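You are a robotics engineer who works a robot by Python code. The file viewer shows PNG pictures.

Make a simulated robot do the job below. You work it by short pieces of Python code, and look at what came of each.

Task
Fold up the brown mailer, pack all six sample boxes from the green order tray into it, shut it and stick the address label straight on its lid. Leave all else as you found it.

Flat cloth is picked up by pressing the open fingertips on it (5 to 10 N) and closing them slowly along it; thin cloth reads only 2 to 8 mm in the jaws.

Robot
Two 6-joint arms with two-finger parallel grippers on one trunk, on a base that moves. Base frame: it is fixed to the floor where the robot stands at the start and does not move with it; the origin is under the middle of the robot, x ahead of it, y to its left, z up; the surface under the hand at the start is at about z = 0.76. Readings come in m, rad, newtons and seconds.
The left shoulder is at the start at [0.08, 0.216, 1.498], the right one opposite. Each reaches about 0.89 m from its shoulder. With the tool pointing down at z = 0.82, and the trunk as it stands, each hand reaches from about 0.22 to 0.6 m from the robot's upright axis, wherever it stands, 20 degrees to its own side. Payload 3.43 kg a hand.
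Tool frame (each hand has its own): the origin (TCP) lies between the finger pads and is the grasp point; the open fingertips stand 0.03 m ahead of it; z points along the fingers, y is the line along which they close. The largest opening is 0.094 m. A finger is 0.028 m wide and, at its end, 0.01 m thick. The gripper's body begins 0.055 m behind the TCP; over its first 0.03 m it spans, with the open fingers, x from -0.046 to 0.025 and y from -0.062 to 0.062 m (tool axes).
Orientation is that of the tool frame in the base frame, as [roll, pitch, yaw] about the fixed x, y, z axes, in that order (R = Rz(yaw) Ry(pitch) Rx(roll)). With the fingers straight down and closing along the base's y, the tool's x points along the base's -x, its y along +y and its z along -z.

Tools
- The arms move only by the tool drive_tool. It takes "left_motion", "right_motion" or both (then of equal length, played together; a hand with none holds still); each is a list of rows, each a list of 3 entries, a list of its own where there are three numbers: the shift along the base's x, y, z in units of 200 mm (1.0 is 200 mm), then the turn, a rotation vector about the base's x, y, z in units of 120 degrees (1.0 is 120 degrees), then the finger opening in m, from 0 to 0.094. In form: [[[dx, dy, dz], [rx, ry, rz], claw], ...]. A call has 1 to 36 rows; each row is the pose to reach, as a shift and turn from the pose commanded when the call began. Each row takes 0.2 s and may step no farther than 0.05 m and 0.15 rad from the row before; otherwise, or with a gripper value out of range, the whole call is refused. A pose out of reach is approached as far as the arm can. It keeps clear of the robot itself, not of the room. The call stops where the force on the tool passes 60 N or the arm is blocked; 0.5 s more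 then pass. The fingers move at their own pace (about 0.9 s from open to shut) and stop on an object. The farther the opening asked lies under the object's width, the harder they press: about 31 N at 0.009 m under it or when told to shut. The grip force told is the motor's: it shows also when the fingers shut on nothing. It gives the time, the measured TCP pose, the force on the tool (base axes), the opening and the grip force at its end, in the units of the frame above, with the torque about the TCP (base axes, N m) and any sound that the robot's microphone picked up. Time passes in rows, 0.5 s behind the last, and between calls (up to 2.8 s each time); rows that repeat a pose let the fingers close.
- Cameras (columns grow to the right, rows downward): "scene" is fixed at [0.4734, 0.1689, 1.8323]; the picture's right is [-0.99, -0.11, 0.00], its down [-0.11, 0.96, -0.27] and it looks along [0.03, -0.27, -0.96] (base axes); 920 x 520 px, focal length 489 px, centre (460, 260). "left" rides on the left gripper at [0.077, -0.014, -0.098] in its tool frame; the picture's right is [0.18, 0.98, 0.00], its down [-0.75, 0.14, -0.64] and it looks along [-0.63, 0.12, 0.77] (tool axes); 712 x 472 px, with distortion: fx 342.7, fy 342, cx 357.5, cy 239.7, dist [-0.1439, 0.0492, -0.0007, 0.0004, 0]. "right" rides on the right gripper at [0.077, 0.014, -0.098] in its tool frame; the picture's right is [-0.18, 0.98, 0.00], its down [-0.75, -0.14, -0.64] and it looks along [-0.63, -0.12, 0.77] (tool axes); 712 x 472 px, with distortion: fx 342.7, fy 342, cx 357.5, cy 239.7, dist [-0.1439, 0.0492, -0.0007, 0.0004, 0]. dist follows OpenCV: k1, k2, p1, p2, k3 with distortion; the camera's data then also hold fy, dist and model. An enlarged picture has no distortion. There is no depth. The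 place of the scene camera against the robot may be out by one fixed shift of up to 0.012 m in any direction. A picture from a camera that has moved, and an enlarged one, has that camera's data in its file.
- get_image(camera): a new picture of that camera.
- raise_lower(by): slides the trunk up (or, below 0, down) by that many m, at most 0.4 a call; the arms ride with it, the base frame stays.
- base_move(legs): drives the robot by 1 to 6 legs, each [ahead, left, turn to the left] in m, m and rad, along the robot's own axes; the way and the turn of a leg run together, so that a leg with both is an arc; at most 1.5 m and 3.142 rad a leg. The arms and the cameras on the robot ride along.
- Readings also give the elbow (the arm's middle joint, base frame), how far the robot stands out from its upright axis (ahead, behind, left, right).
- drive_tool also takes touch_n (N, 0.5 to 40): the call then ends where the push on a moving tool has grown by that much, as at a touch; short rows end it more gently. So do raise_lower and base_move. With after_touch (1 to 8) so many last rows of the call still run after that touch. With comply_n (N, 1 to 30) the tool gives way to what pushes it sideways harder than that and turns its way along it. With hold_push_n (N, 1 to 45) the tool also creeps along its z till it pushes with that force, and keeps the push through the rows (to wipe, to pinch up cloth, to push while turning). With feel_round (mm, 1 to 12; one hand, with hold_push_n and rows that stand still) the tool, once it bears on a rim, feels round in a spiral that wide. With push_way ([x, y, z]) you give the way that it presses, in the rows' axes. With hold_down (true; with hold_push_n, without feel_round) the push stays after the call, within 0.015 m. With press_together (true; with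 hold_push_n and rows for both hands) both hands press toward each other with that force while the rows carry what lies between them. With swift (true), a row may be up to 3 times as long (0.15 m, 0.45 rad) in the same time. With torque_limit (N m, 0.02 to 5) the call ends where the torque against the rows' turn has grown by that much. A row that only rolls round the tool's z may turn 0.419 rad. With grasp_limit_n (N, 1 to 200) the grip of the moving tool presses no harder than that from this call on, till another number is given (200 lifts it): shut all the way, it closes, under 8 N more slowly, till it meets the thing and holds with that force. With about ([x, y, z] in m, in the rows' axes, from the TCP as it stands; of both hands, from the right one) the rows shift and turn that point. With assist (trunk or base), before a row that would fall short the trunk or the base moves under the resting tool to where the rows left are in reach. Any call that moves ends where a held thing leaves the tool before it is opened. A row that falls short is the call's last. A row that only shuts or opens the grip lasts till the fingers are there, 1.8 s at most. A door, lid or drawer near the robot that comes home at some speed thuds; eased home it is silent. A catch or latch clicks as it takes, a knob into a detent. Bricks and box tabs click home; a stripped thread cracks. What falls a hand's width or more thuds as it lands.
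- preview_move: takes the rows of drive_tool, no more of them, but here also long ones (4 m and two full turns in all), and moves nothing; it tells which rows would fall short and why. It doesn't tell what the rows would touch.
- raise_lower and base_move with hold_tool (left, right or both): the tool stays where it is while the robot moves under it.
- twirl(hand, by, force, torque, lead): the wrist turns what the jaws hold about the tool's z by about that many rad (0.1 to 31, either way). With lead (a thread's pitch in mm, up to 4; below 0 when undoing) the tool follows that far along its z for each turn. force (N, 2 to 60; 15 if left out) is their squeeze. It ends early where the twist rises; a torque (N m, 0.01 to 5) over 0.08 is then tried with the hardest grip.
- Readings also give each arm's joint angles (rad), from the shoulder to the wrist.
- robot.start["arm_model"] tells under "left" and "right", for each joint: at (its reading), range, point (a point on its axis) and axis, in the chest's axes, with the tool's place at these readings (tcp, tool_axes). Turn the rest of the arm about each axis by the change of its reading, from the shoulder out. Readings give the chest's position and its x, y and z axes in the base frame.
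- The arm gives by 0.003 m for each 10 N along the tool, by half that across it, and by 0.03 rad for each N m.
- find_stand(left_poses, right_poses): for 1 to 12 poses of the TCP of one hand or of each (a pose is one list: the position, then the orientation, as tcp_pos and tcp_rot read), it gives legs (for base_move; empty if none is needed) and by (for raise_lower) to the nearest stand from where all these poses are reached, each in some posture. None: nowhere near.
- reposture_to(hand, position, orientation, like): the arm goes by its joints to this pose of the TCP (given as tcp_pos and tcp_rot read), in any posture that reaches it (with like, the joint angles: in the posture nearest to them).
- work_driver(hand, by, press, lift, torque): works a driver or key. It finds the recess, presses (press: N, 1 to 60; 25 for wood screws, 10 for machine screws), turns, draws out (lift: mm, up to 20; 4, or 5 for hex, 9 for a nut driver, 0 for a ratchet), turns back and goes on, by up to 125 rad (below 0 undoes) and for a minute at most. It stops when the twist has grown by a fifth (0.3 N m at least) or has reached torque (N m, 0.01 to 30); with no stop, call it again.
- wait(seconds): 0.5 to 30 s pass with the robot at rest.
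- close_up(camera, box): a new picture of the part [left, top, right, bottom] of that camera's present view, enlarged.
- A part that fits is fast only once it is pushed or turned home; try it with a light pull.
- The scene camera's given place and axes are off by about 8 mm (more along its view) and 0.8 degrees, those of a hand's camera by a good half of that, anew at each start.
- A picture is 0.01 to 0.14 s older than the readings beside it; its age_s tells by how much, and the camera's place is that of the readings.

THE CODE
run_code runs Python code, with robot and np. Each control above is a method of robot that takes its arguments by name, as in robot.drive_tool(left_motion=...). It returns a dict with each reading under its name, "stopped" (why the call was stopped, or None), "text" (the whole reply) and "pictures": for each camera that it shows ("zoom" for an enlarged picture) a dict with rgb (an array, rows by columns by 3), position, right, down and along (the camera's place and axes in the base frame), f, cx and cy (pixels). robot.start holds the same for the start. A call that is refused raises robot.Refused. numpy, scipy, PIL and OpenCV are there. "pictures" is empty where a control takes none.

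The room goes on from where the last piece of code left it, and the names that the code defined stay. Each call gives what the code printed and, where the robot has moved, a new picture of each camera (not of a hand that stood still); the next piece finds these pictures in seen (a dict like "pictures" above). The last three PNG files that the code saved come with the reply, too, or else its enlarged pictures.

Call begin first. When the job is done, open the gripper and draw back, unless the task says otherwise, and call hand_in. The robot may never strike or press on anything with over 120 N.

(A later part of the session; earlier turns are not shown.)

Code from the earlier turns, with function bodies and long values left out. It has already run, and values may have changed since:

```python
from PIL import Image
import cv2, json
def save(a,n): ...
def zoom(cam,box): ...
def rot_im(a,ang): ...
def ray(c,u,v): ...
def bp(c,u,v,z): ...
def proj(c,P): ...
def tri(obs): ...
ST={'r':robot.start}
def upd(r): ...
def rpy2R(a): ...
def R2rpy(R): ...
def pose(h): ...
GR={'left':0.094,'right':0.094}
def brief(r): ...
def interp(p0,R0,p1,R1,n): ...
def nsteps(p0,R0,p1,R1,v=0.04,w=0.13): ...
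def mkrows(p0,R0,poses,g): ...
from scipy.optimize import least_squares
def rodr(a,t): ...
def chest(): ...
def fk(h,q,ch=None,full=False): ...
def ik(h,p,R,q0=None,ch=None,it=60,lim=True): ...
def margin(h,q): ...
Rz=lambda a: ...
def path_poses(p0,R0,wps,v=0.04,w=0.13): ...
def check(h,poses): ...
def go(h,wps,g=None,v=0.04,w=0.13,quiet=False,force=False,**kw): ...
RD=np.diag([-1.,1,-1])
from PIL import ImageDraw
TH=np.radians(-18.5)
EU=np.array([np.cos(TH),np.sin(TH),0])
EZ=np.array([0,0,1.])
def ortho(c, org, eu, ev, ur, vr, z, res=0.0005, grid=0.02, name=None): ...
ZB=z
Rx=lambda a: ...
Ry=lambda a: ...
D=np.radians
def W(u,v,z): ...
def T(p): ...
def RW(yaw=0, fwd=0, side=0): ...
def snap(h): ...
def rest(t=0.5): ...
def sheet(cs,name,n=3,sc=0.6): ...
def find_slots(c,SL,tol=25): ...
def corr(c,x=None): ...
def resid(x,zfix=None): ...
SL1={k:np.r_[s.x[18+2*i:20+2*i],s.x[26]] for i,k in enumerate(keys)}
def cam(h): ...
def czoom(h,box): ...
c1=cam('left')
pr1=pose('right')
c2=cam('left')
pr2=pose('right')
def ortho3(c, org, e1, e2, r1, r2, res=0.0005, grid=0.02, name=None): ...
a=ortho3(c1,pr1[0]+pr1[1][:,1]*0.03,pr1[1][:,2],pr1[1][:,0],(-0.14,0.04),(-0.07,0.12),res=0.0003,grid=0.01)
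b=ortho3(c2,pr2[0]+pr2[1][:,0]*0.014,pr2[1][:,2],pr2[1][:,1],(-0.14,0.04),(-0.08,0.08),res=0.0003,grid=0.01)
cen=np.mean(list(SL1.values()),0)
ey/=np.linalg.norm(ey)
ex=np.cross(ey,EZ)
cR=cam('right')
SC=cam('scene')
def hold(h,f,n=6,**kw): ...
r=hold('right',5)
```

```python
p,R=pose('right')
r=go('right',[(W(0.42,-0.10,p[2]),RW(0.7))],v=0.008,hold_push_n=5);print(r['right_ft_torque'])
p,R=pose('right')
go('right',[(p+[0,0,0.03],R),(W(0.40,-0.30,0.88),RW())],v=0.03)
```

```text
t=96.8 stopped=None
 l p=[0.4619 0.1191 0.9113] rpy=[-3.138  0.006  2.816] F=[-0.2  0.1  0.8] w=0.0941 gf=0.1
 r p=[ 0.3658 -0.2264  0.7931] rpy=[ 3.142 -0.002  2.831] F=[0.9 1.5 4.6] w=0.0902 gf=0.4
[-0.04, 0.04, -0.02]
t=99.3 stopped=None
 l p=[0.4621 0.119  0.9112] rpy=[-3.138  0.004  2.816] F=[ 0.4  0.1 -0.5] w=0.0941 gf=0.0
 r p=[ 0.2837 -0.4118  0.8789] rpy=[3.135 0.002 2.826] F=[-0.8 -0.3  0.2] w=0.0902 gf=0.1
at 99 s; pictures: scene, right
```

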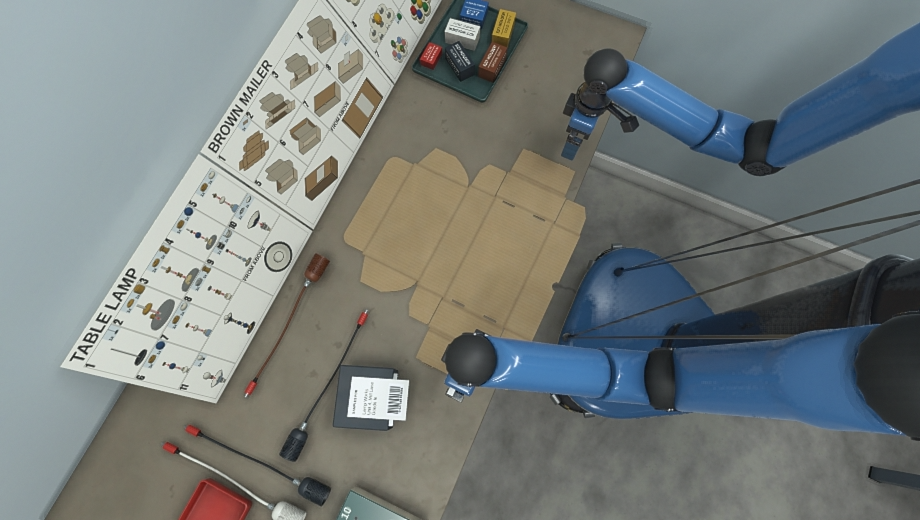

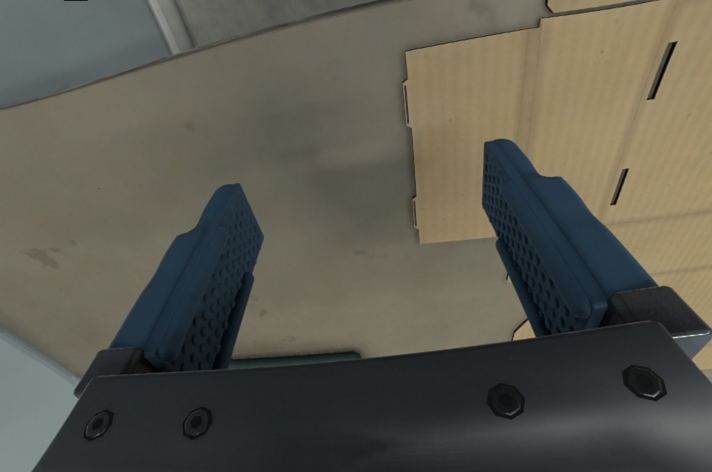

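```python
ZT=0.760;TK=0.003
def mir(poly): return [(x,-y) for x,y in poly][::-1]
def mirx(poly): return [(-x,y) for x,y in poly][::-1]
earB=[(77.5,135),(77.5,201),(82,205),(124,205),(137,180),(140,135)]
dust=[(145,127),(147,138),(153,149),(165,161),(183,174),(205,186),(260,186),(280,127)]
side=[(-75,138.5),(-75,206.5),(75,206.5),(75,138.5)]
strip=[(-71.5,206.5),(-71.5,213.5),(71.5,213.5),(71.5,206.5)]
inner=[(-71.5,213.5),(-68,279),(-52,279),(-52,282.5),(-26,282.5),(-26,279),(26,279),(26,282.5),(52,282.5),(52,279),(68,279),(71.5,213.5)]
# name: parent, hinge point, outward direction, polygon
PAN={'floor':(None,None,None,[(-75,-138.5),(-75,138.5),(75,138.5),(75,-138.5)]),
'front':('floor',(-75,0),(-1,0),[(-75,-135),(-143,-135),(-143,-11),(-135,-8),(-132,0),(-135,8),(-143,11),(-143,135),(-75,135)]),
'back':('floor',(75,0),(1,0),[(75,-135),(142,-135),(142,135),(75,135)]),
'lid':('back',(142,0),(1,0),[(142,-127),(285,-127),(285,127),(142,127)]),
'tuck':('lid',(285,0),(1,0),[(285,-122),(328,-122),(342,-116),(348,-102),(348,102),(342,116),(328,122),(285,122)]),
'dustL':('lid',(0,127),(0,1),dust),'dustR':('lid',(0,-127),(0,-1),mir(dust)),
'eBL':('back',(0,135),(0,1),earB),'eBR':('back',(0,-135),(0,-1),mir(earB)),
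'eFL':('front',(0,135),(0,1),mirx(earB)),'eFR':('front',(0,-135),(0,-1),mir(mirx(earB))),
'sideL':('floor',(0,138.5),(0,1),side),'sideR':('floor',(0,-138.5),(0,-1),mir(side)),
'stripL':('sideL',(0,206.5),(0,1),strip),'stripR':('sideR',(0,-206.5),(0,-1),mir(strip)),
'inL':('stripL',(0,213.5),(0,1),inner),'inR':('stripR',(0,-213.5),(0,-1),mir(inner))}
ANG={k:0.0 for k in PAN}
BOX={'c':cen.copy(),'yaw':np.arctan2(ex[1],ex[0])}
def boxT(box=None):
    b=box or BOX;M=np.eye(4);M[:3,:3]=Rz(b['yaw']);M[:3,3]=[b['c'][0],b['c'][1],ZT+TK/2];return M
def panT(k,ang=None,box=None):
    ang=ang or ANG;par,hp,od,_=PAN[k]
    if par is None: return boxT(box)
    ax=np.cross([od[0],od[1],0],[0,0,1.]);R=rodr(ax,D(ang[k]));h=np.array([hp[0],hp[1],0])/1000
    M=np.eye(4);M[:3,:3]=R;M[:3,3]=h-R@h
    return panT(par,ang,box)@M
def PP(k,x,y,n=0,ang=None,box=None):
    return (panT(k,ang,box)@np.array([x/1000,y/1000,n/1000,1]))[:3]
def B(x,y,z):
    # box frame in mm, z above the table
    return (boxT()@np.array([x/1000,y/1000,z/1000-TK/2,1]))[:3]
def Binv(p): 
    q=np.linalg.inv(boxT())@np.r_[p,1];return (q[:3]+[0,0,TK/2])*1000
def RB(yaw=0,fwd=0,side=0): return Rz(BOX['yaw'])@Rx(D(side))@Ry(-D(fwd))@Rz(D(yaw))@RD
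def overlay(c,ang=None,box=None,sc=1.5,names=None,name=None,n=0):
    im=cv2.resize(c['rgb'],None,fx=sc,fy=sc,interpolation=cv2.INTER_CUBIC)
    for k in (names or PAN):
        poly=np.array(PAN[k][3],float);M=panT(k,ang,box)
        pts=np.concatenate([np.linspace(poly[i],poly[(i+1)%len(poly)],8) for i in range(len(poly))])
        P=np.c_[pts/1000,np.full(len(pts),n/1000)]@M[:3,:3].T+M[:3,3]
        uv=proj(c,P)*sc-0.5
        cosv=((P-c['position'])@c['along'])/np.linalg.norm(P-c['position'],axis=1)
        for i in range(len(uv)-1):
            if min(cosv[i],cosv[i+1])>0.45 and np.abs(uv[i:i+2]).max()<5000:
                cv2.line(im,tuple((uv[i]*16).astype(int)),tuple((uv[i+1]*16).astype(int)),(255,0,255),1,cv2.LINE_AA,4)
    if name: save(im,name)
    return im
SLF={'LF':(-39.15,131.8),'LB':(39.15,131.8),'RF':(-39.15,-131.8),'RB':(39.15,-131.8)}
def zc(h,box): return corr(czoom(h,box))
def locate(cs,tol=30):
    obs=[]
    for c in cs:
        sl=find_slots(c,{k:B(x,y,3) for k,(x,y) in SLF.items()},tol)
        obs+=[(k,bp(c,*uv,ZT+TK)) for k,uv in sl.items()]
    if len(set(k for k,_ in obs))<2: print('too few',obs);return
    f=lambda x:np.concatenate([(Rz(x[2])[:2,:2]@np.array(SLF[k])/1000+x[:2]-p[:2])*1000 for k,p in obs])
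    s=least_squares(f,[*BOX['c'][:2],BOX['yaw']]);BOX['c']=np.r_[s.x[:2],ZT];BOX['yaw']=s.x[2]
    print([k for k,_ in obs],'res',s.fun.round(1),'T',T(BOX['c']),'yaw',np.degrees(BOX['yaw']-TH).round(2))
BOX['c']=W(0.435,0.008,ZT);BOX['yaw']=TH+D(-1.0)
z=zc('scene',[320,135,600,405]);locate([z]);locate([z,cam('right'),cam('left')]);overlay(z,name='a.png');
```

```text
['LF', 'LB', 'RF', 'RB'] res [-0.5 -0.3  0.2 -0.5  0.2  0.4  0.1  0.4] T [0.4402 0.0053 0.76  ] yaw -1.22
['LF', 'LB', 'RF', 'RB', 'RF', 'RB', 'LF'] res [-0.6 -0.2  0.1 -0.3  0.6  0.4  0.5  0.5 -0.3 -0.  -0.5  0.5  0.2 -0.9] T [0.4403 0.0054 0.76  ] yaw -1.12
at 99 s; pictures: a.png
```

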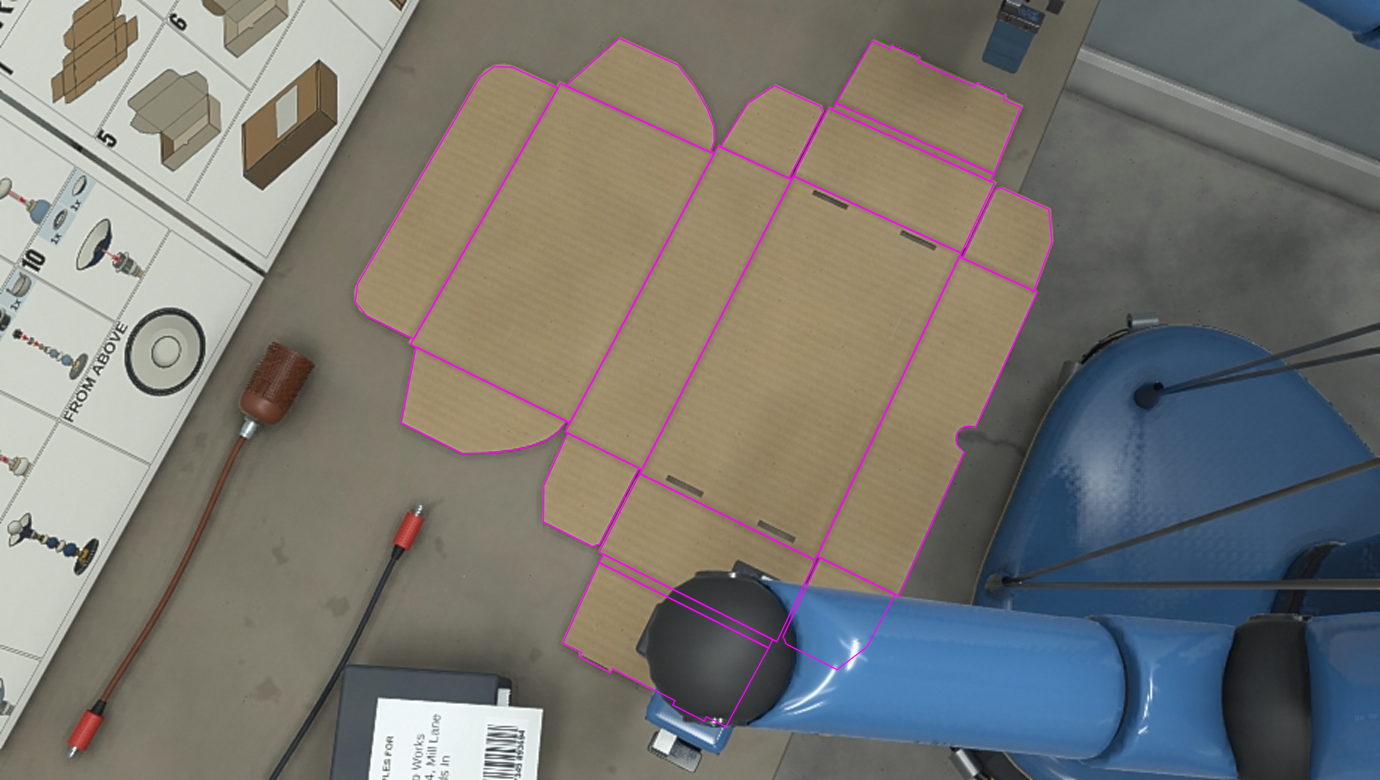

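```python
from matplotlib.path import Path as MPath
```

```text
Traceback (most recent call last):
  File "code19", line 2, in <module>
    from matplotlib.path import Path as MPath
ModuleNotFoundError: No module named 'matplotlib'
at 99 s; pictures: none, as the robot has not moved
```

```python
def boxpts(lo,hi,st=5):
    ax=[np.linspace(lo[i],hi[i],max(2,int(np.ceil((hi[i]-lo[i])/st))+1)) for i in range(3)]
    G=np.stack(np.meshgrid(*ax,indexing='ij'),-1).reshape(-1,3)
    m=np.any((np.abs(G-lo)<1e-6)|(np.abs(G-hi)<1e-6),1);return G[m]
_TP={}
def toolpts(h,w):
    key=(h,round(w,3))
    if key in _TP: return _TP[key]
    a=w*500;cy=-14 if h=='left' else 14
    f=[boxpts(np.array([-14,a,0.]),np.array([14,a+10,30.]),3),boxpts(np.array([-14.5,a,-55.]),np.array([14.5,a+15,0.]),4)]
    fp=np.vstack(f)
    body=np.vstack([boxpts(np.array([-25,-max(50,a+15),-108.]),np.array([25,max(50,a+15),-55.]),6),boxpts(np.array([-46,-35,-95.]),np.array([-25,35,-57.]),6)])
    camr=np.vstack([boxpts(np.array([66,cy-15,-127.]),np.array([97,cy+15,-94.]),6),boxpts(np.array([30,cy-5,-124.]),np.array([66,cy+5,-108.]),6)])
    t=np.linspace(0,2*np.pi,24,endpoint=False)
    wr=np.vstack([np.c_[r_*np.cos(t),r_*np.sin(t),np.full(24,z_)] for z_,r_ in [(-115,45),(-130,48),(-145,45),(-160,40),(-175,42),(-190,45),(-205,46),(-220,44),(-235,35),(-248,15)]])
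    _TP[key]={'f+':fp/1000,'f-':fp*[1,-1,1]/1000,'body':body/1000,'cam':camr/1000,'wrist':wr/1000}
    return _TP[key]
def polydist(xy,poly):
    a=poly;b=np.roll(poly,-1,0);d=b-a
    t=np.clip(((xy[:,None]-a)*d).sum(-1)/(d*d).sum(-1),0,1)
    dist=np.linalg.norm(xy[:,None]-(a+t[...,None]*d),axis=-1).min(1)
    x,y=xy[:,0:1],xy[:,1:2]
    cond=((a[:,1]>y)!=(b[:,1]>y))&(x<d[:,0]*(y-a[:,1])/np.where(d[:,1]==0,1e-12,d[:,1])+a[:,0])
    return np.where(cond.sum(1)%2==1,0,dist)
def clear(h,p,R,w,ang=None,lim=10,names=None,box=None):
    out={}
    for part,pts in toolpts(h,w).items():
        P=pts@R.T+p
        u=P@EU;ont=u>0.334
        if ont.any():
            dz=(P[ont,2].min()-ZT)*1000
            if dz<lim: out[part+'/table']=round(float(dz),1)
        for k in (names or PAN):
            M=panT(k,ang,box);L=(P-M[:3,3])@M[:3,:3]*1000
            poly=np.array(PAN[k][3],float)
            m=(np.abs(L[:,2])<lim+2)&np.all(L[:,:2]>poly.min(0)-lim-2,1)&np.all(L[:,:2]<poly.max(0)+lim+2,1)
            if not m.any(): continue
            pd=polydist(L[m,:2],poly);n=L[m,2]
            d=np.hypot(pd,np.maximum(np.abs(n)-1.5,0)).min()
            ins=n[pd==0]
            if len(ins) and d<1.0 and ins.min()<1.5 and ins.max()>-1.5: d=-min(1.5-ins.min(),ins.max()+1.5)
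            if d<lim: out[part+'/'+k]=round(float(d),1)
    return out
from scipy.spatial import cKDTree
def handgap(pl,Rl,wl,pr,Rr,wr):
    A=np.vstack(list(toolpts('left',wl).values()))@Rl.T+pl;Bq=np.vstack(list(toolpts('right',wr).values()))@Rr.T+pr
    return cKDTree(A).query(Bq)[0].min()*1000
def tipP(tip,R,off=(0,0,30)): return np.array(tip)-R@np.array(off)/1000
def press_floor(h,x,y,R,w,f=12,zs=3):
    go(h,[(tipP(B(x,y,zs+8),R),R)],g=w,quiet=True,v=0.03)
    go(h,[(tipP(B(x,y,zs-6),R),R)],v=0.0015,touch_n=3,quiet=True)
    r=hold(h,f,n=8,hold_down=True);brief(r);return r
Rl=RB(-90)
go('left',[(B(20,70,110),Rl)],g=0.04,quiet=True)
r=press_floor('left',20,70,Rl,0.04)
Rr=RB(0,45)
for tip in [(-170,-60,60),(-150,-60,-40),(-112,-60,-40),(-112,-60,5),(-100,-60,35),(-55,-60,40)]:
    p=tipP(B(*tip),Rr);q,e=ik('right',p,Rr);print(tip,q.round(2),round(e,4),handgap(*pose('left'),0.04,p,Rr,0.06),clear('right',p,Rr,0.06))
```

```text
>> ["stopped in row 7 (left hand): the force on the tool changed by as much as was asked; the commanded pose now lies on the row's line, as far along as the tool got"]
t=107.0 stopped=None
 l p=[ 0.4604 -0.0743  0.7939] rpy=[-3.14  -0.002  1.234] F=[-3.   2.5 11.2] w=0.0394 gf=0.1
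 r p=[ 0.2822 -0.4113  0.878 ] rpy=[3.137 0.004 2.826] F=[-0.3  0.   0.2] w=0.0902 gf=0.0
(-170, -60, 60) [-1.28 -0.2   0.    1.73 -0.77 -1.36  1.41] 0.0 145.62883670958075 {}
(-150, -60, -40) [-1.21 -0.1   0.    1.3  -0.86 -1.08  1.61] 0.0 153.45998074543706 {}
(-112, -60, -40) [-1.09 -0.06  0.    1.26 -0.86 -1.    1.53] 0.0 123.36203116846897 {'f+/table': -32.1, 'f+/front': -10.9, 'f-/table': -32.1, 'f-/front': -10.9}
(-112, -60, 5) [-1.09 -0.11  0.    1.47 -0.79 -1.1   1.4 ] 0.0 116.02043221971017 {'f+/front': -7.9, 'f-/front': -7.9}
(-100, -60, 35) [-1.05 -0.12  0.    1.58 -0.75 -1.15  1.29] 0.0 97.6756145193404 {}
(-55, -60, 40) [-0.93 -0.06  0.    1.53 -0.72 -1.08  1.18] 0.0 66.3243425877978 {}
at 107 s; pictures: scene, left
```

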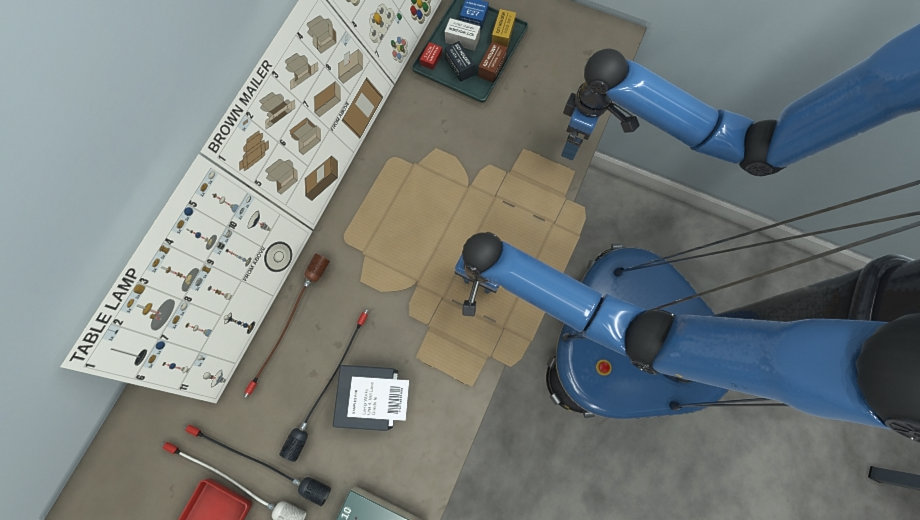

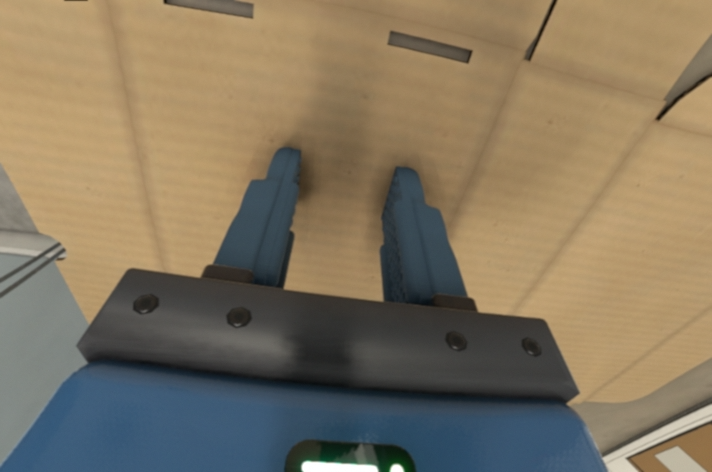

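```python
def tips(h,pts,R,g=None,**kw):
    return go(h,[(tipP(B(*t),R),R) for t in pts],g=g,**kw)
def tipnow(h):
    p,R=pose(h);return Binv(p+R[:,2]*0.03)
def FB(h):
    r=ST['r'];f=r.get(h+'_mean force',r[h+'_force']);return Rz(BOX['yaw']).T@np.array(f)
def meanF(h,t=1.0):
    r=rest(t);return FB(h)
Rr=RB(0,45)
tips('right',[(-180,-150,80),(-180,-60,40),(-180,-60,-50)],Rr,g=0.06,quiet=True)
tips('right',[(-122,-60,-50)],Rr,v=0.015,quiet=True);print(tipnow('right'),meanF('right',2))
tips('right',[(-122,-60,-25)],Rr,v=0.005,quiet=True);print(tipnow('right'),meanF('right',2))
tips('right',[(-122,-60,0)],Rr,v=0.005,quiet=True);print(tipnow('right'),meanF('right',2))
print(ST['r']['text'])
overlay(zc('scene',[380,150,600,400]),name='a.png');
```

```text
>> ["right hand out of reach, approached as far as the arm can: row 7 (row 7: the arm would meet the robot's body; short by 0.015 m and 0.052 rad)"]
  >> ["right hand out of reach, approached as far as the arm can: row 1 (row 1: the arm would meet the robot's body; short by 0.014 m and 0.0 rad)"]
[-170.7205 -160.444    81.6249] [-0.1097 -0.0497  0.15  ]
  >> ["right hand out of reach, approached as far as the arm can: row 7 (row 7: the arm would meet the robot's body; short by 0.003 m and 0.0 rad)"]
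[-158.2868 -139.6212   57.2854] [-0.1419  0.1299 -0.05  ]
  >> ["right hand out of reach, approached as far as the arm can: row 1 (row 1: the arm would meet the robot's body; short by 0.004 m and 0.0 rad)"]
[-158.3883 -139.1729   56.7889] [ 0.135  -0.2597  0.12  ]
time: 118.0
left_tcp_pos: [0.4608, -0.0746, 0.7939]
left_tcp_rot: [-3.14, -0.002, 1.234]
left_force: [-1.9, 1.7, 11.8]
left_mean force: [-1.5, 1.72, 11.33]
left_still pressing with: 12
left_ft_torque: [-0.03, 0.04, -0.03]
left_gripper_width: 0.0394
left_grasp_force: 0.0
left_joint angles: [-0.105, 0.258, 0.0, 1.243, -0.003, -1.503, -1.491]
left_elbow: [0.1756, 0.0538, 1.0532]
right_tcp_pos: [0.2041, -0.2058, 0.8388]
right_tcp_rot: [3.133, 0.747, 2.795]
right_force: [-0.3, 0.6, -0.2]
right_mean force: [0.04, -0.29, 0.12]
right_ft_torque: [0.02, 0.03, 0.0]
right_gripper_width: 0.06
right_grasp_force: 0.0
right_joint angles: [-1.087, -0.396, 0.0, 1.899, -0.707, -1.21, 1.276]
right_elbow: [-0.1514, -0.3803, 1.0506]
trunk travel left (down, up): [-0.729, 0.111]
robot x, y, heading: [-0.0844, -0.0796, -0.311]
stands out: [0.568, 0.401, 0.351, 0.383]
chest position: [-0.0868, -0.0773, 1.398]
chest axes: [[0.9513, -0.3081, 0.0012], [0.3081, 0.9513, 0.0002], [-0.0012, 0.0002, 1.0]]
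at 118 s; pictures: scene, right, a.png
```

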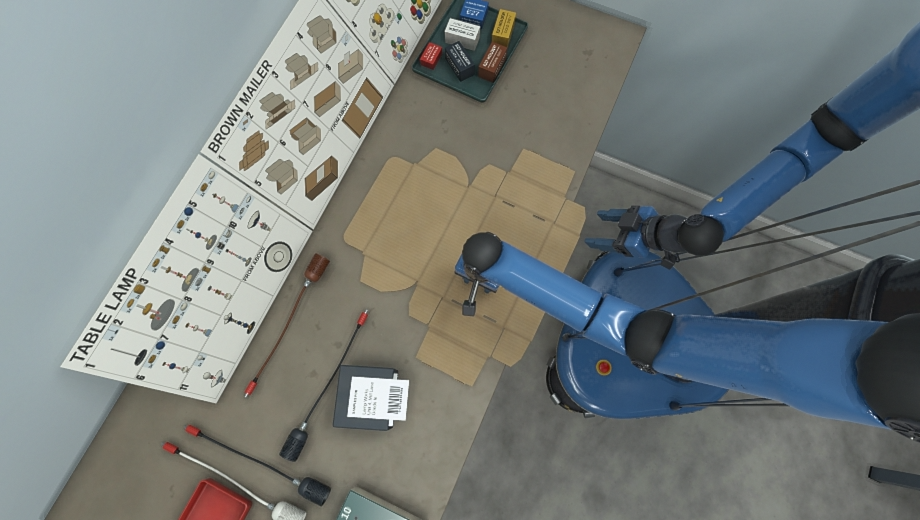

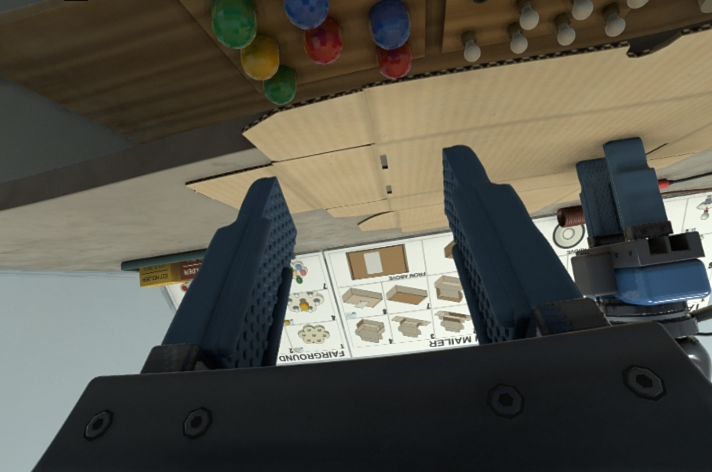

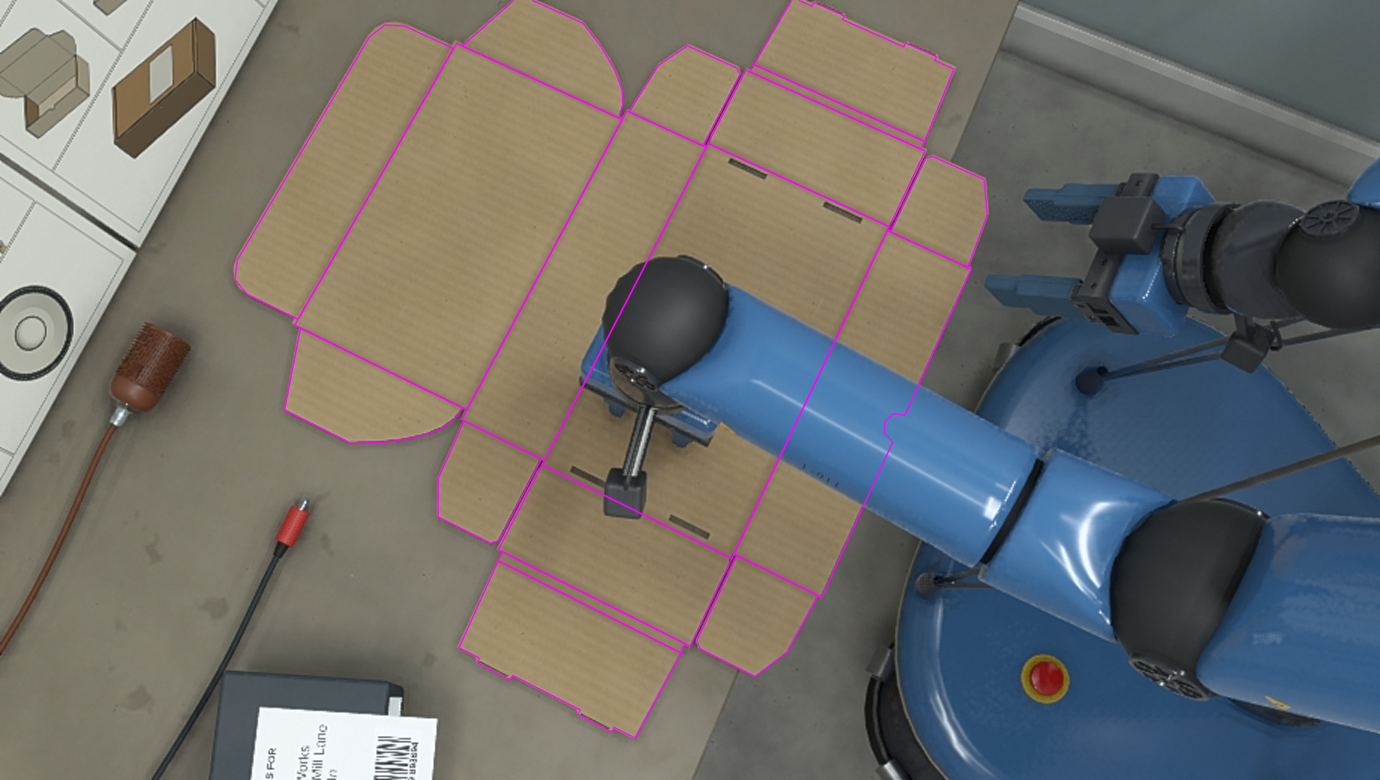

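```python
def prev(h,poses,g=None,start=None):
    p0,R0=pose(h)
    if len(poses)>36:
        idx=np.unique(np.round(np.linspace(0,len(poses)-1,36)).astype(int));poses=[poses[i] for i in idx]
    t=robot.preview_move(**{h+'_motion':mkrows(p0,R0,poses,GR[h] if g is None else g)})['text']
    return t
def notes(r):
    ex=[l for l in r['text'].split('\n') if any(s in l.lower() for s in ('reach','sound','heard','stop','click','thud','microph','crack','slip','left the'))]
    if ex: print('  >>',[e[:170] for e in ex])
def go(h,wps,g=None,v=0.04,w=0.13,quiet=False,force=False,**kw):
    p0,R0=pose(h)
    poses=path_poses(p0,R0,wps,v,w)
    t=prev(h,poses,g)
    if 'fall short' in t and not force: raise RuntimeError(t)
    if g is not None: GR[h]=g
    while poses:
        part,poses=poses[:36],poses[36:]
        r=upd(robot.drive_tool(**{h+'_motion':mkrows(p0,R0,part,GR[h])},**kw))
        notes(r)
        if 'out of reach' in r['text'] and not force: brief(r);raise RuntimeError('fell short')
        if r['stopped']: break
        p0,R0=part[-1]
    if not quiet: brief(r)
    return r
def RH(head,tilt,roll=0):
    # fingers tilted from straight down by tilt toward the heading head (deg from box +X, to the left positive); roll about the vertical before tilting
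    return Rz(BOX['yaw']+D(head))@Ry(-D(tilt))@Rz(D(roll))@RD
for head,tilt,roll in [(30,45,0),(45,50,0),(45,50,180),(30,45,180),(30,45,90),(45,55,90),(0,35,90),(0,35,180)]:
    R=RH(head,tilt,roll)
    wps=[(tipP(B(*t),R),R) for t in [(-165,-160,57),(-170,-130,-50),(-122,-100,-50),(-122,-100,5),(-100,-100,35),(-55,-100,40)]]
    print(head,tilt,roll,prev('right',wps,0.0)[:220])
```

```text
30 45 0 every row is in reach
45 50 0 every row is in reach
45 50 180 every row is in reach
30 45 180 right hand would fall short: row 1, 2, 3, 4, 5, 6 (row 1: joint 6 at its end (1 is at the shoulder); short by 0.003 m and 0.401 rad; another posture of the arm reaches the last pose; with assist the robot looks for a pla
30 45 90 right hand would fall short: row 1, 2, 3 (row 1: the arm would meet the robot's body; short by 0.031 m and 1.972 rad; another posture of the arm reaches the last pose; with assist the robot looks for a place from which t
45 55 90 right hand would fall short: row 1, 2, 3, 4, 5 (row 1: the arm would meet the robot's body; short by 0.038 m and 2.164 rad; another posture of the arm reaches the last pose; with assist the robot looks for a place from w
0 35 90 every row is in reach
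0 35 180 right hand would fall short: row 1, 2, 3, 4, 5, 6 (row 1: the arm would meet the robot's body; short by 0.021 m and 3.142 rad; another posture of the arm reaches the last pose; with assist the robot looks for a place fro
at 118 s; pictures: scene
```

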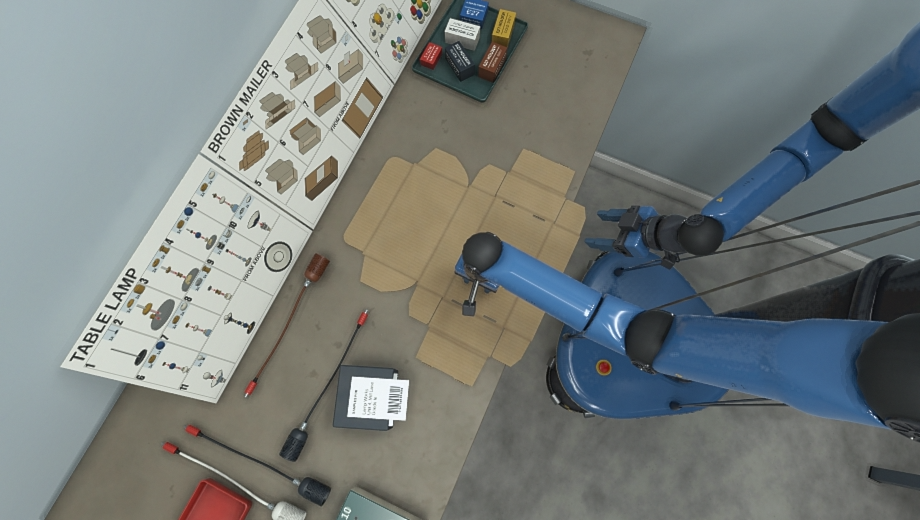

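```python
def pushsim(h,wps,w,panel,ang=None,start=None,v=0.004,every=4,sgn=1,lim=4,maxa=175):
    ang=dict(ang or ANG);p0,R0=start or pose(h)
    poses=path_poses(p0,R0,wps,v,0.05)
    for i,(p,R) in enumerate(poses):
        n=0
        while n<25 and abs(ang[panel])<maxa and any(d<0.3 for d in clear(h,p,R,w,ang,lim=1,names=[panel]).items().__class__ and [d for k,d in clear(h,p,R,w,ang,lim=1,names=[panel]).items() if 'table' not in k]):
            ang[panel]+=sgn;n+=1
        if i%every==0 or i==len(poses)-1 or n>=25: print(Binv(p+R[:,2]*0.03).round(0),panel,ang[panel],'JAM' if n>=25 else '',clear(h,p,R,w,ang,lim=lim))
    return ang
Rr=RH(30,45)
tp=lambda pts,R:[(tipP(B(*t),R),R) for t in pts]
pushsim('right',tp([(-122,-75,-50),(-122,-75,10),(-100,-75,38),(-60,-75,42)],Rr),0.0,'front',start=tp([(-175,-110,-50)],Rr)[0])
tips('right',[(-170,-130,57),(-178,-115,-50)],Rr,g=0.0,quiet=True)
tips('right',[(-122,-75,-50)],Rr,v=0.015,quiet=True);print(tipnow('right'),meanF('right',3))
tips('right',[(-122,-75,-20)],Rr,v=0.005,quiet=True);print(tipnow('right'),meanF('right',3))
tips('right',[(-122,-75,10)],Rr,v=0.005,quiet=True);print(tipnow('right'),meanF('right',3))
overlay(zc('scene',[380,150,600,400]),name='a.png');
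```

```text
[-172. -108.  -50.] front 0.0  {}
[-158.  -99.  -50.] front 0.0  {}
[-145.  -90.  -50.] front 0.0  {}
[-132.  -82.  -50.] front 0.0  {}
[-122.  -75.  -46.] front 5.0  {'f-/front': 0.5}
[-122.  -75.  -30.] front 17.0  {'f-/front': 0.6}
[-122.  -75.  -14.] front 28.0  {'f-/front': 0.8}
[-122.  -75.    2.] front 37.0  {'f-/front': 0.9}
[-117.  -75.   16.] front 48.0  {'f-/front': 0.3}
[-107.  -75.   29.] front 66.0  {'f-/front': 0.6}
[-96. -75.  38.] front 83.0  {'f-/front': 0.5}
[-82. -75.  40.] front 101.0  {'f-/front': 1.1}
[-67. -75.  41.] front 116.0  {'f-/front': 1.1}
[-60. -75.  42.] front 122.0  {'f-/front': 1.0}
[-121.4032  -74.646   -49.1425] [-0.2347  0.0331 -0.1   ]
[-122.9257  -76.1379  -22.0216] [-1.8076 -1.3025 -3.78  ]
[-122.7546  -74.9381    9.2998] [-1.6578 -0.5909 -4.71  ]
at 134 s; pictures: scene, right, a.png
```

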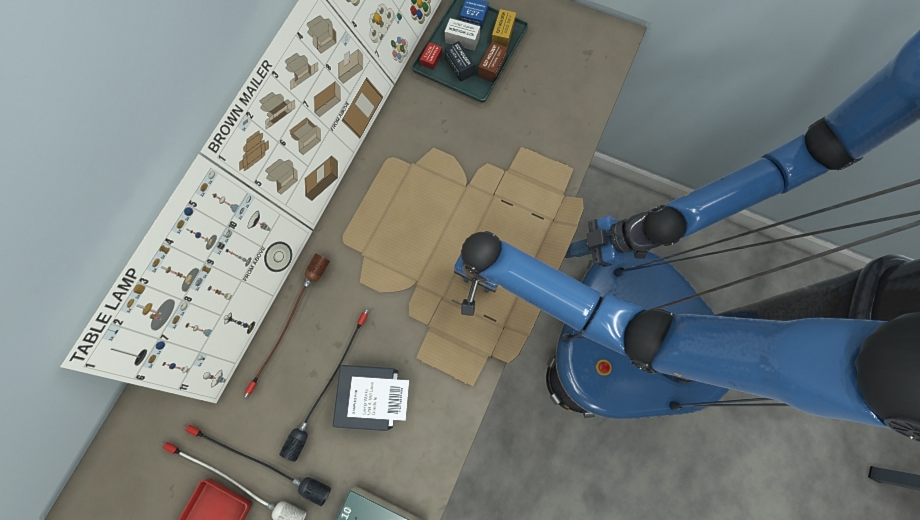

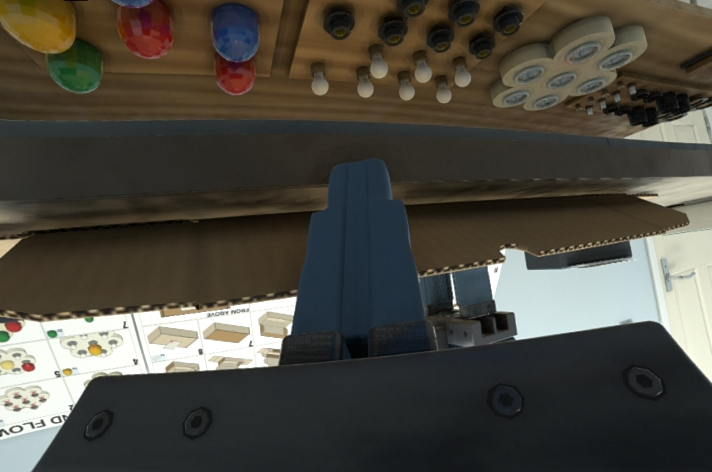

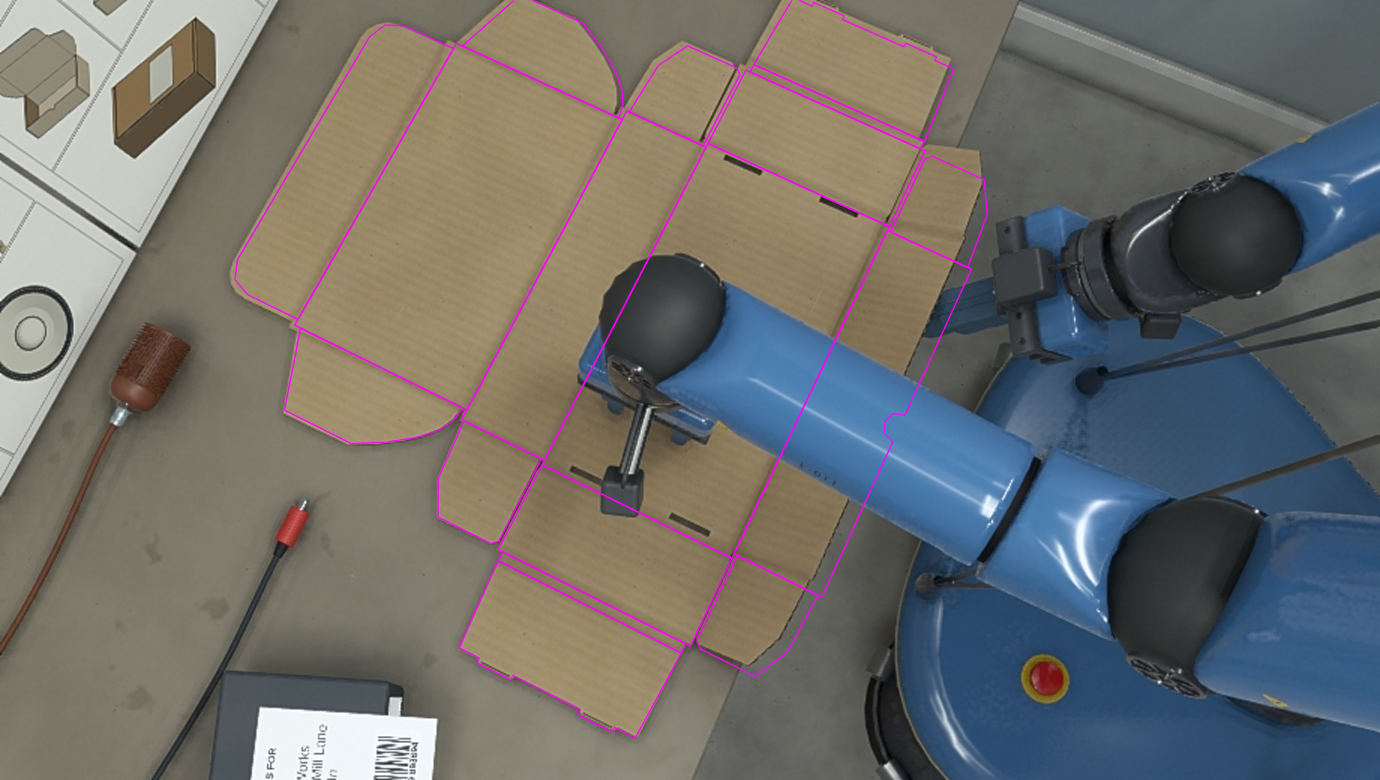

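```python
for z_ in (0,-10,-20,-30,-40):
    tips('right',[(-124,-75,z_)],Rr,v=0.005,quiet=True);print(tipnow('right').round(1),meanF('right',2).round(2))
z=zc('scene',[380,150,600,400]);locate([z,cam('left')])
ANG['front']=15
overlay(z,name='a.png');overlay(cam('right'),name='b.png');
```

```text
[-122.5  -74.7    0.4] [-2.27 -1.18 -1.71]
[-124.4  -73.5  -10.4] [-1.69  0.55 -0.5 ]
[-123.9  -76.5  -19.9] [-0.01  0.04 -0.1 ]
[-124.   -74.8  -29.9] [-0.05  0.06  0.14]
[-124.1  -74.7  -39.3] [0.02 0.25 0.09]
['LF', 'RF', 'RB', 'LB'] res [-0.5 -0.1  0.5  0.5  0.1  0.8 -0.1 -1.2] T [0.4437 0.0051 0.76  ] yaw 0.15
at 148 s; pictures: scene, right, a.png, b.png
```

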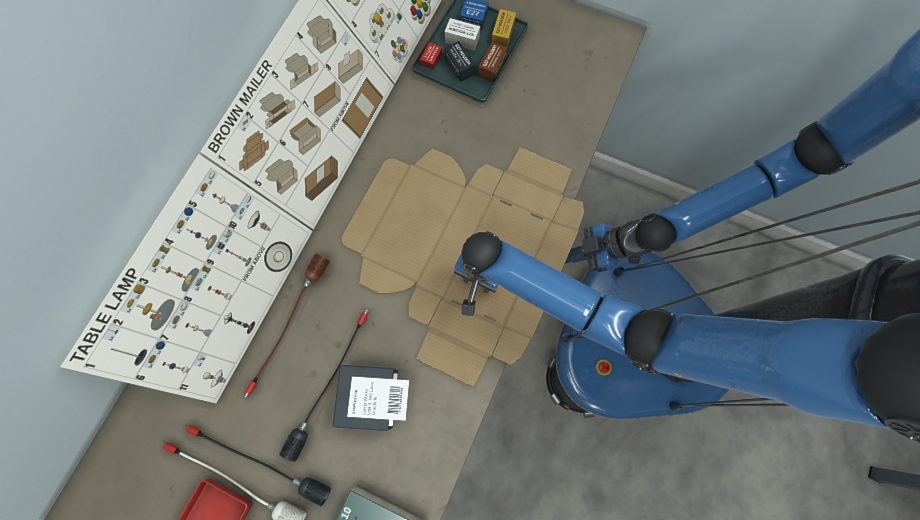

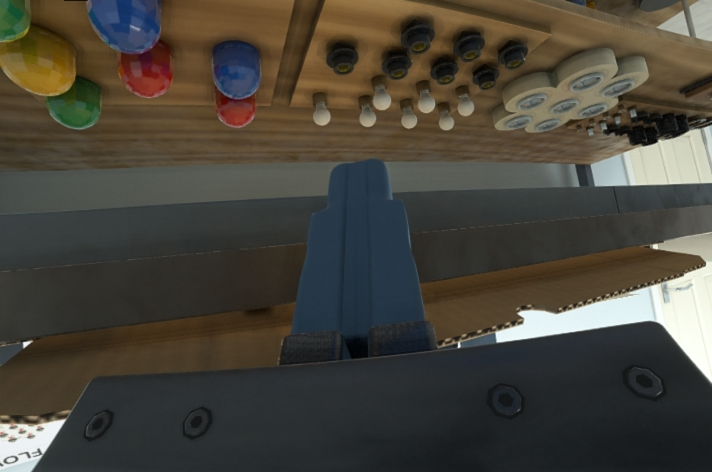

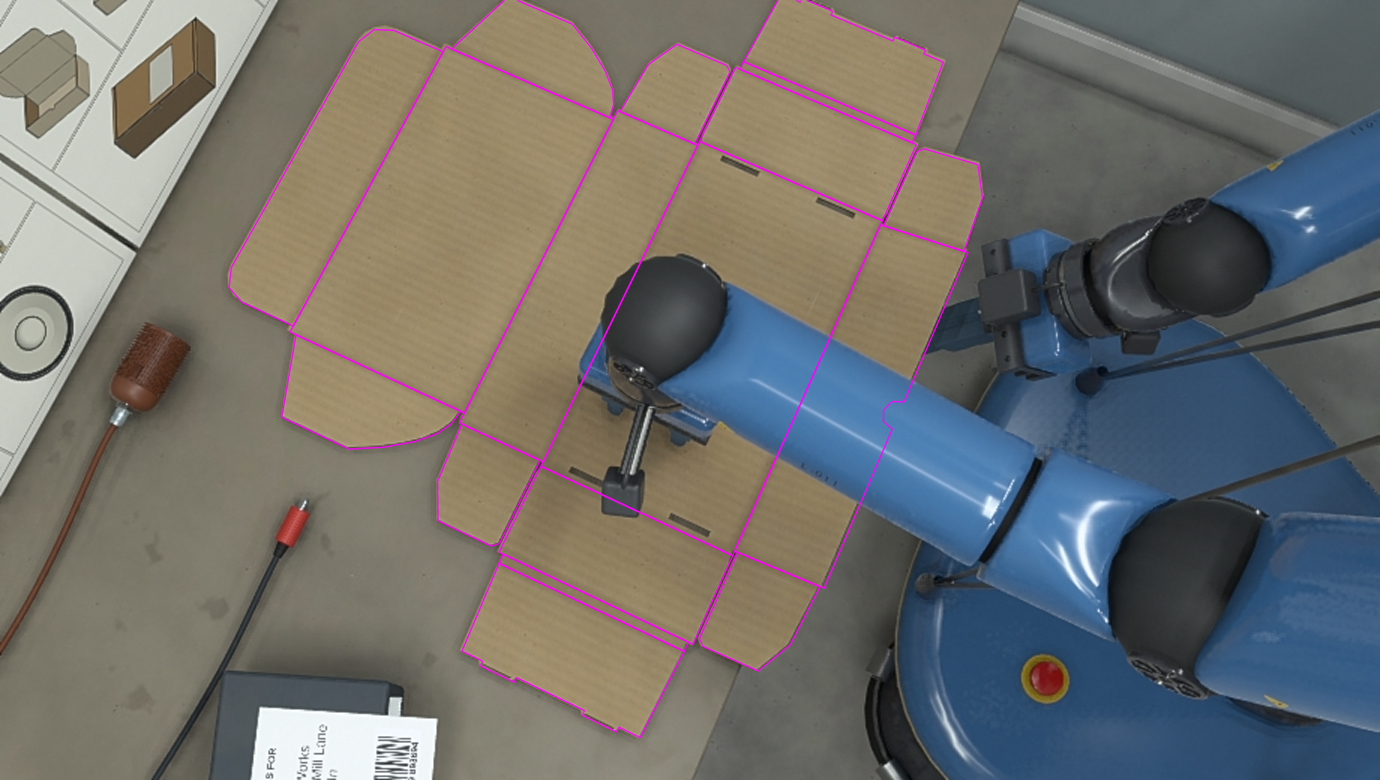

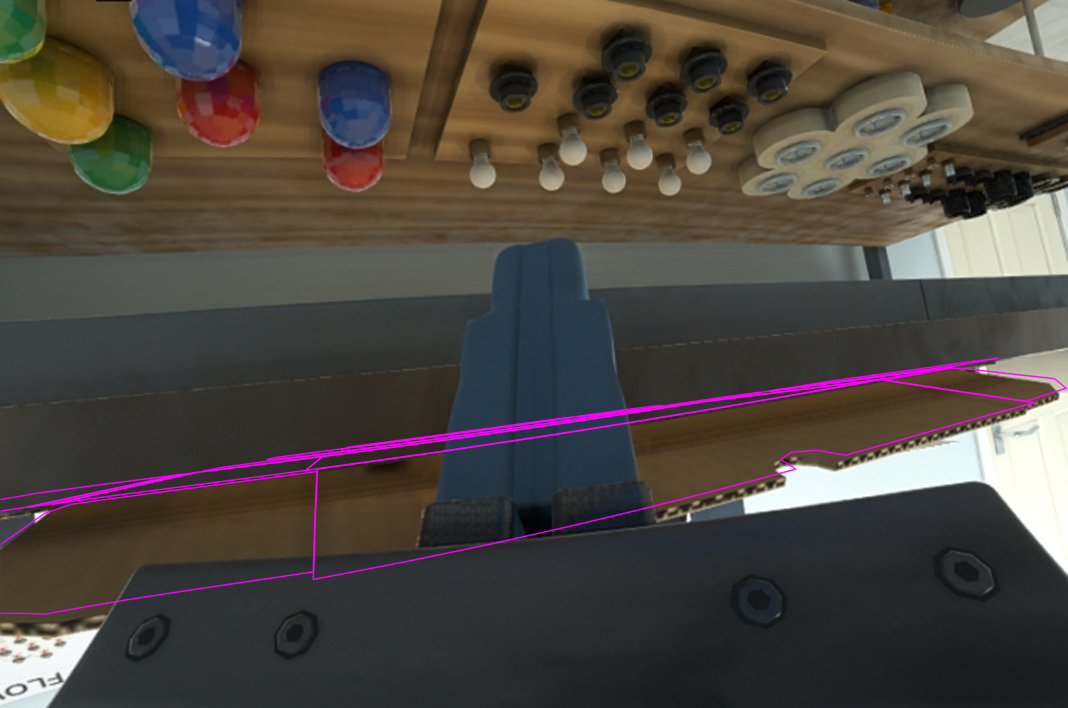

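```python
ANG['front']=17.5
def pinch_pose(k,x,y,d,sgn=1,ang=None,n=0,box=None):
    M=panT(k,ang,box);dz=M[:3,:3]@np.array([np.cos(D(d)),np.sin(D(d)),0]);dy=sgn*M[:3,2]
    R=np.c_[np.cross(dy,dz),dy,dz]
    return PP(k,x,y,n,ang,box)-dz*0.03,R
def A(**kw):
    a=dict(ANG);a.update(kw);return a
def unpress(h,dz=0.03):
    p,R=pose(h);return go(h,[(p+[0,0,dz],R)],v=0.015,quiet=True)
unpress('left',0.06)
go('left',[(B(0,230,150),RB(-90,0,-10))],g=0.094,quiet=True)
tips('right',[(-175,-110,-40),(-185,-130,20)],Rr,quiet=True)
for sgn in (1,-1):
  for d in (35,45):
    wps=[pinch_pose('front',-170,-40-70*np.tan(D(d)),d,sgn),pinch_pose('front',-100,-40,d,sgn)]
    b2={'c':W(0.44,-0.10,ZT),'yaw':BOX['yaw']}
    wps+=[pinch_pose('front',-100,-40,d,sgn,A(front=a),box=b2) for a in (17.5,40,60,80,100,118)]
    print(sgn,d,prev('right',wps,0.02)[:200]);print([clear('right',*wps[1],0.02,lim=6)],[clear('right',*wps[-1],0.02,A(front=118),lim=6,box=b2)])
```

```text
1 35 right hand would fall short: row 1, 4, 5, 6, 7, 8 (row 1: the arm can't take that pose from this posture; short by 0.016 m and 0.698 rad; another posture of the arm reaches the last pose; with assist 
[{'f-/table': -12.5, 'body/front': 1.9}] [{'f+/floor': 4.1, 'body/front': 1.9}]
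1 45 every row is in reach
[{'f-/table': -13.0, 'body/front': -7.3, 'body/eFR': -7.3}] [{'f+/table': 5.4, 'f+/floor': 2.4, 'body/front': -7.3, 'body/eFR': -7.3}]
-1 35 right hand would fall short: row 3, 4, 5, 6 (row 3: joint 4 at its end (1 is at the shoulder); short by 0.08 m and 0.0 rad; another posture of the arm reaches the last pose; with assist the robot look
[{'f+/table': -12.5}] [{'f-/floor': 4.1}]
-1 45 right hand would fall short: row 1, 2, 3, 4, 5, 6, 7, 8 (row 1: joint 4 at its end (1 is at the shoulder); short by 0.006 m and 0.401 rad; another posture of the arm reaches the last pose; with assist
[{'f+/table': -13.0, 'body/front': 1.4, 'cam/eFR': -2.5}] [{'f-/table': 5.4, 'f-/floor': 2.4, 'body/front': 1.4, 'cam/eFR': -2.5}]
at 152 s; pictures: scene, right, left
```

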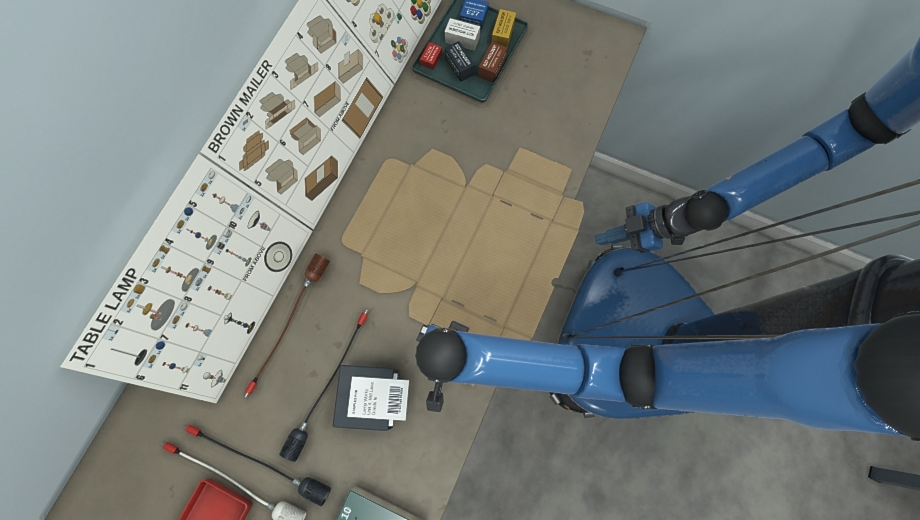

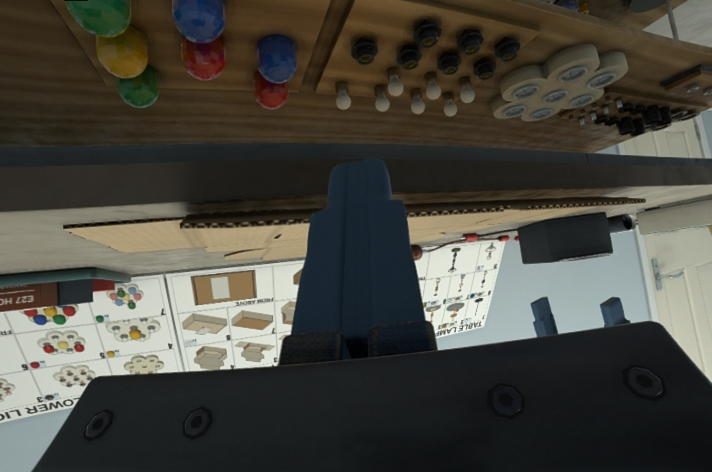

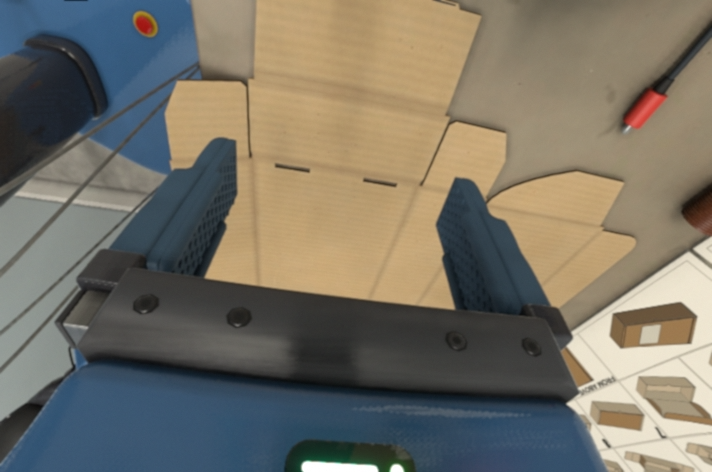

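```python
Rl=RB(-90)
go('left',[(B(-10,-30,110),Rl)],g=0.04,quiet=True)
r=press_floor('left',-10,-30,Rl,0.04,f=20)
path=[(-175,-115,-30),(-128,-70,-25),(-126,-70,10),(-106,-70,38),(-98,-70,42)]
print([round(handgap(*pose('left'),0.04,*w_,0.0)) for w_ in tp(path,Rr)])
tips('right',path[:2],Rr,v=0.015,quiet=True)
for t in path[2:]:
    tips('right',[t],Rr,v=0.004,quiet=True);print(tipnow('right').round(1),meanF('right',1).round(2))
cA=zc('scene',[380,150,600,400])
tips('right',[(-165,-90,50),(-165,-130,90)],Rr,v=0.008,quiet=True)
z=zc('scene',[380,150,600,400]);locate([z,cam('left')])
ANG['front']=60
overlay(cA,A(front=82),name='a.png');overlay(z,name='b.png');overlay(cam('right'),name='c.png');
```

```text
>> ["stopped in row 7 (left hand): the force on the tool changed by as much as was asked; the commanded pose now lies on the row's line, as far along as the tool got"]
t=158.8 stopped=None
 l p=[ 0.4036 -0.1631  0.7924] rpy=[ 3.139 -0.002  1.251] F=[-1.2  3.9 19.5] w=0.0395 gf=0.1
 r p=[ 0.1824 -0.2044  0.8013] rpy=[-3.135  0.786 -2.96 ] F=[1.2 0.2 1. ] w=0.0000 gf=22.1
[144, 82, 75, 54, 46]
[-128.4  -69.5    9.6] [-0.47  0.8  -4.37]
[-106.3  -71.2   37.4] [-2.66 -1.19 -7.85]
[-97.9 -70.6  42.1] [-3.77 -2.35 -5.94]
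['LF', 'LB'] res [-0.  0.  0. -0.] T [0.4446 0.0044 0.76  ] yaw 0.34
at 173 s; pictures: scene, right, left, a.png, b.png, c.png
```

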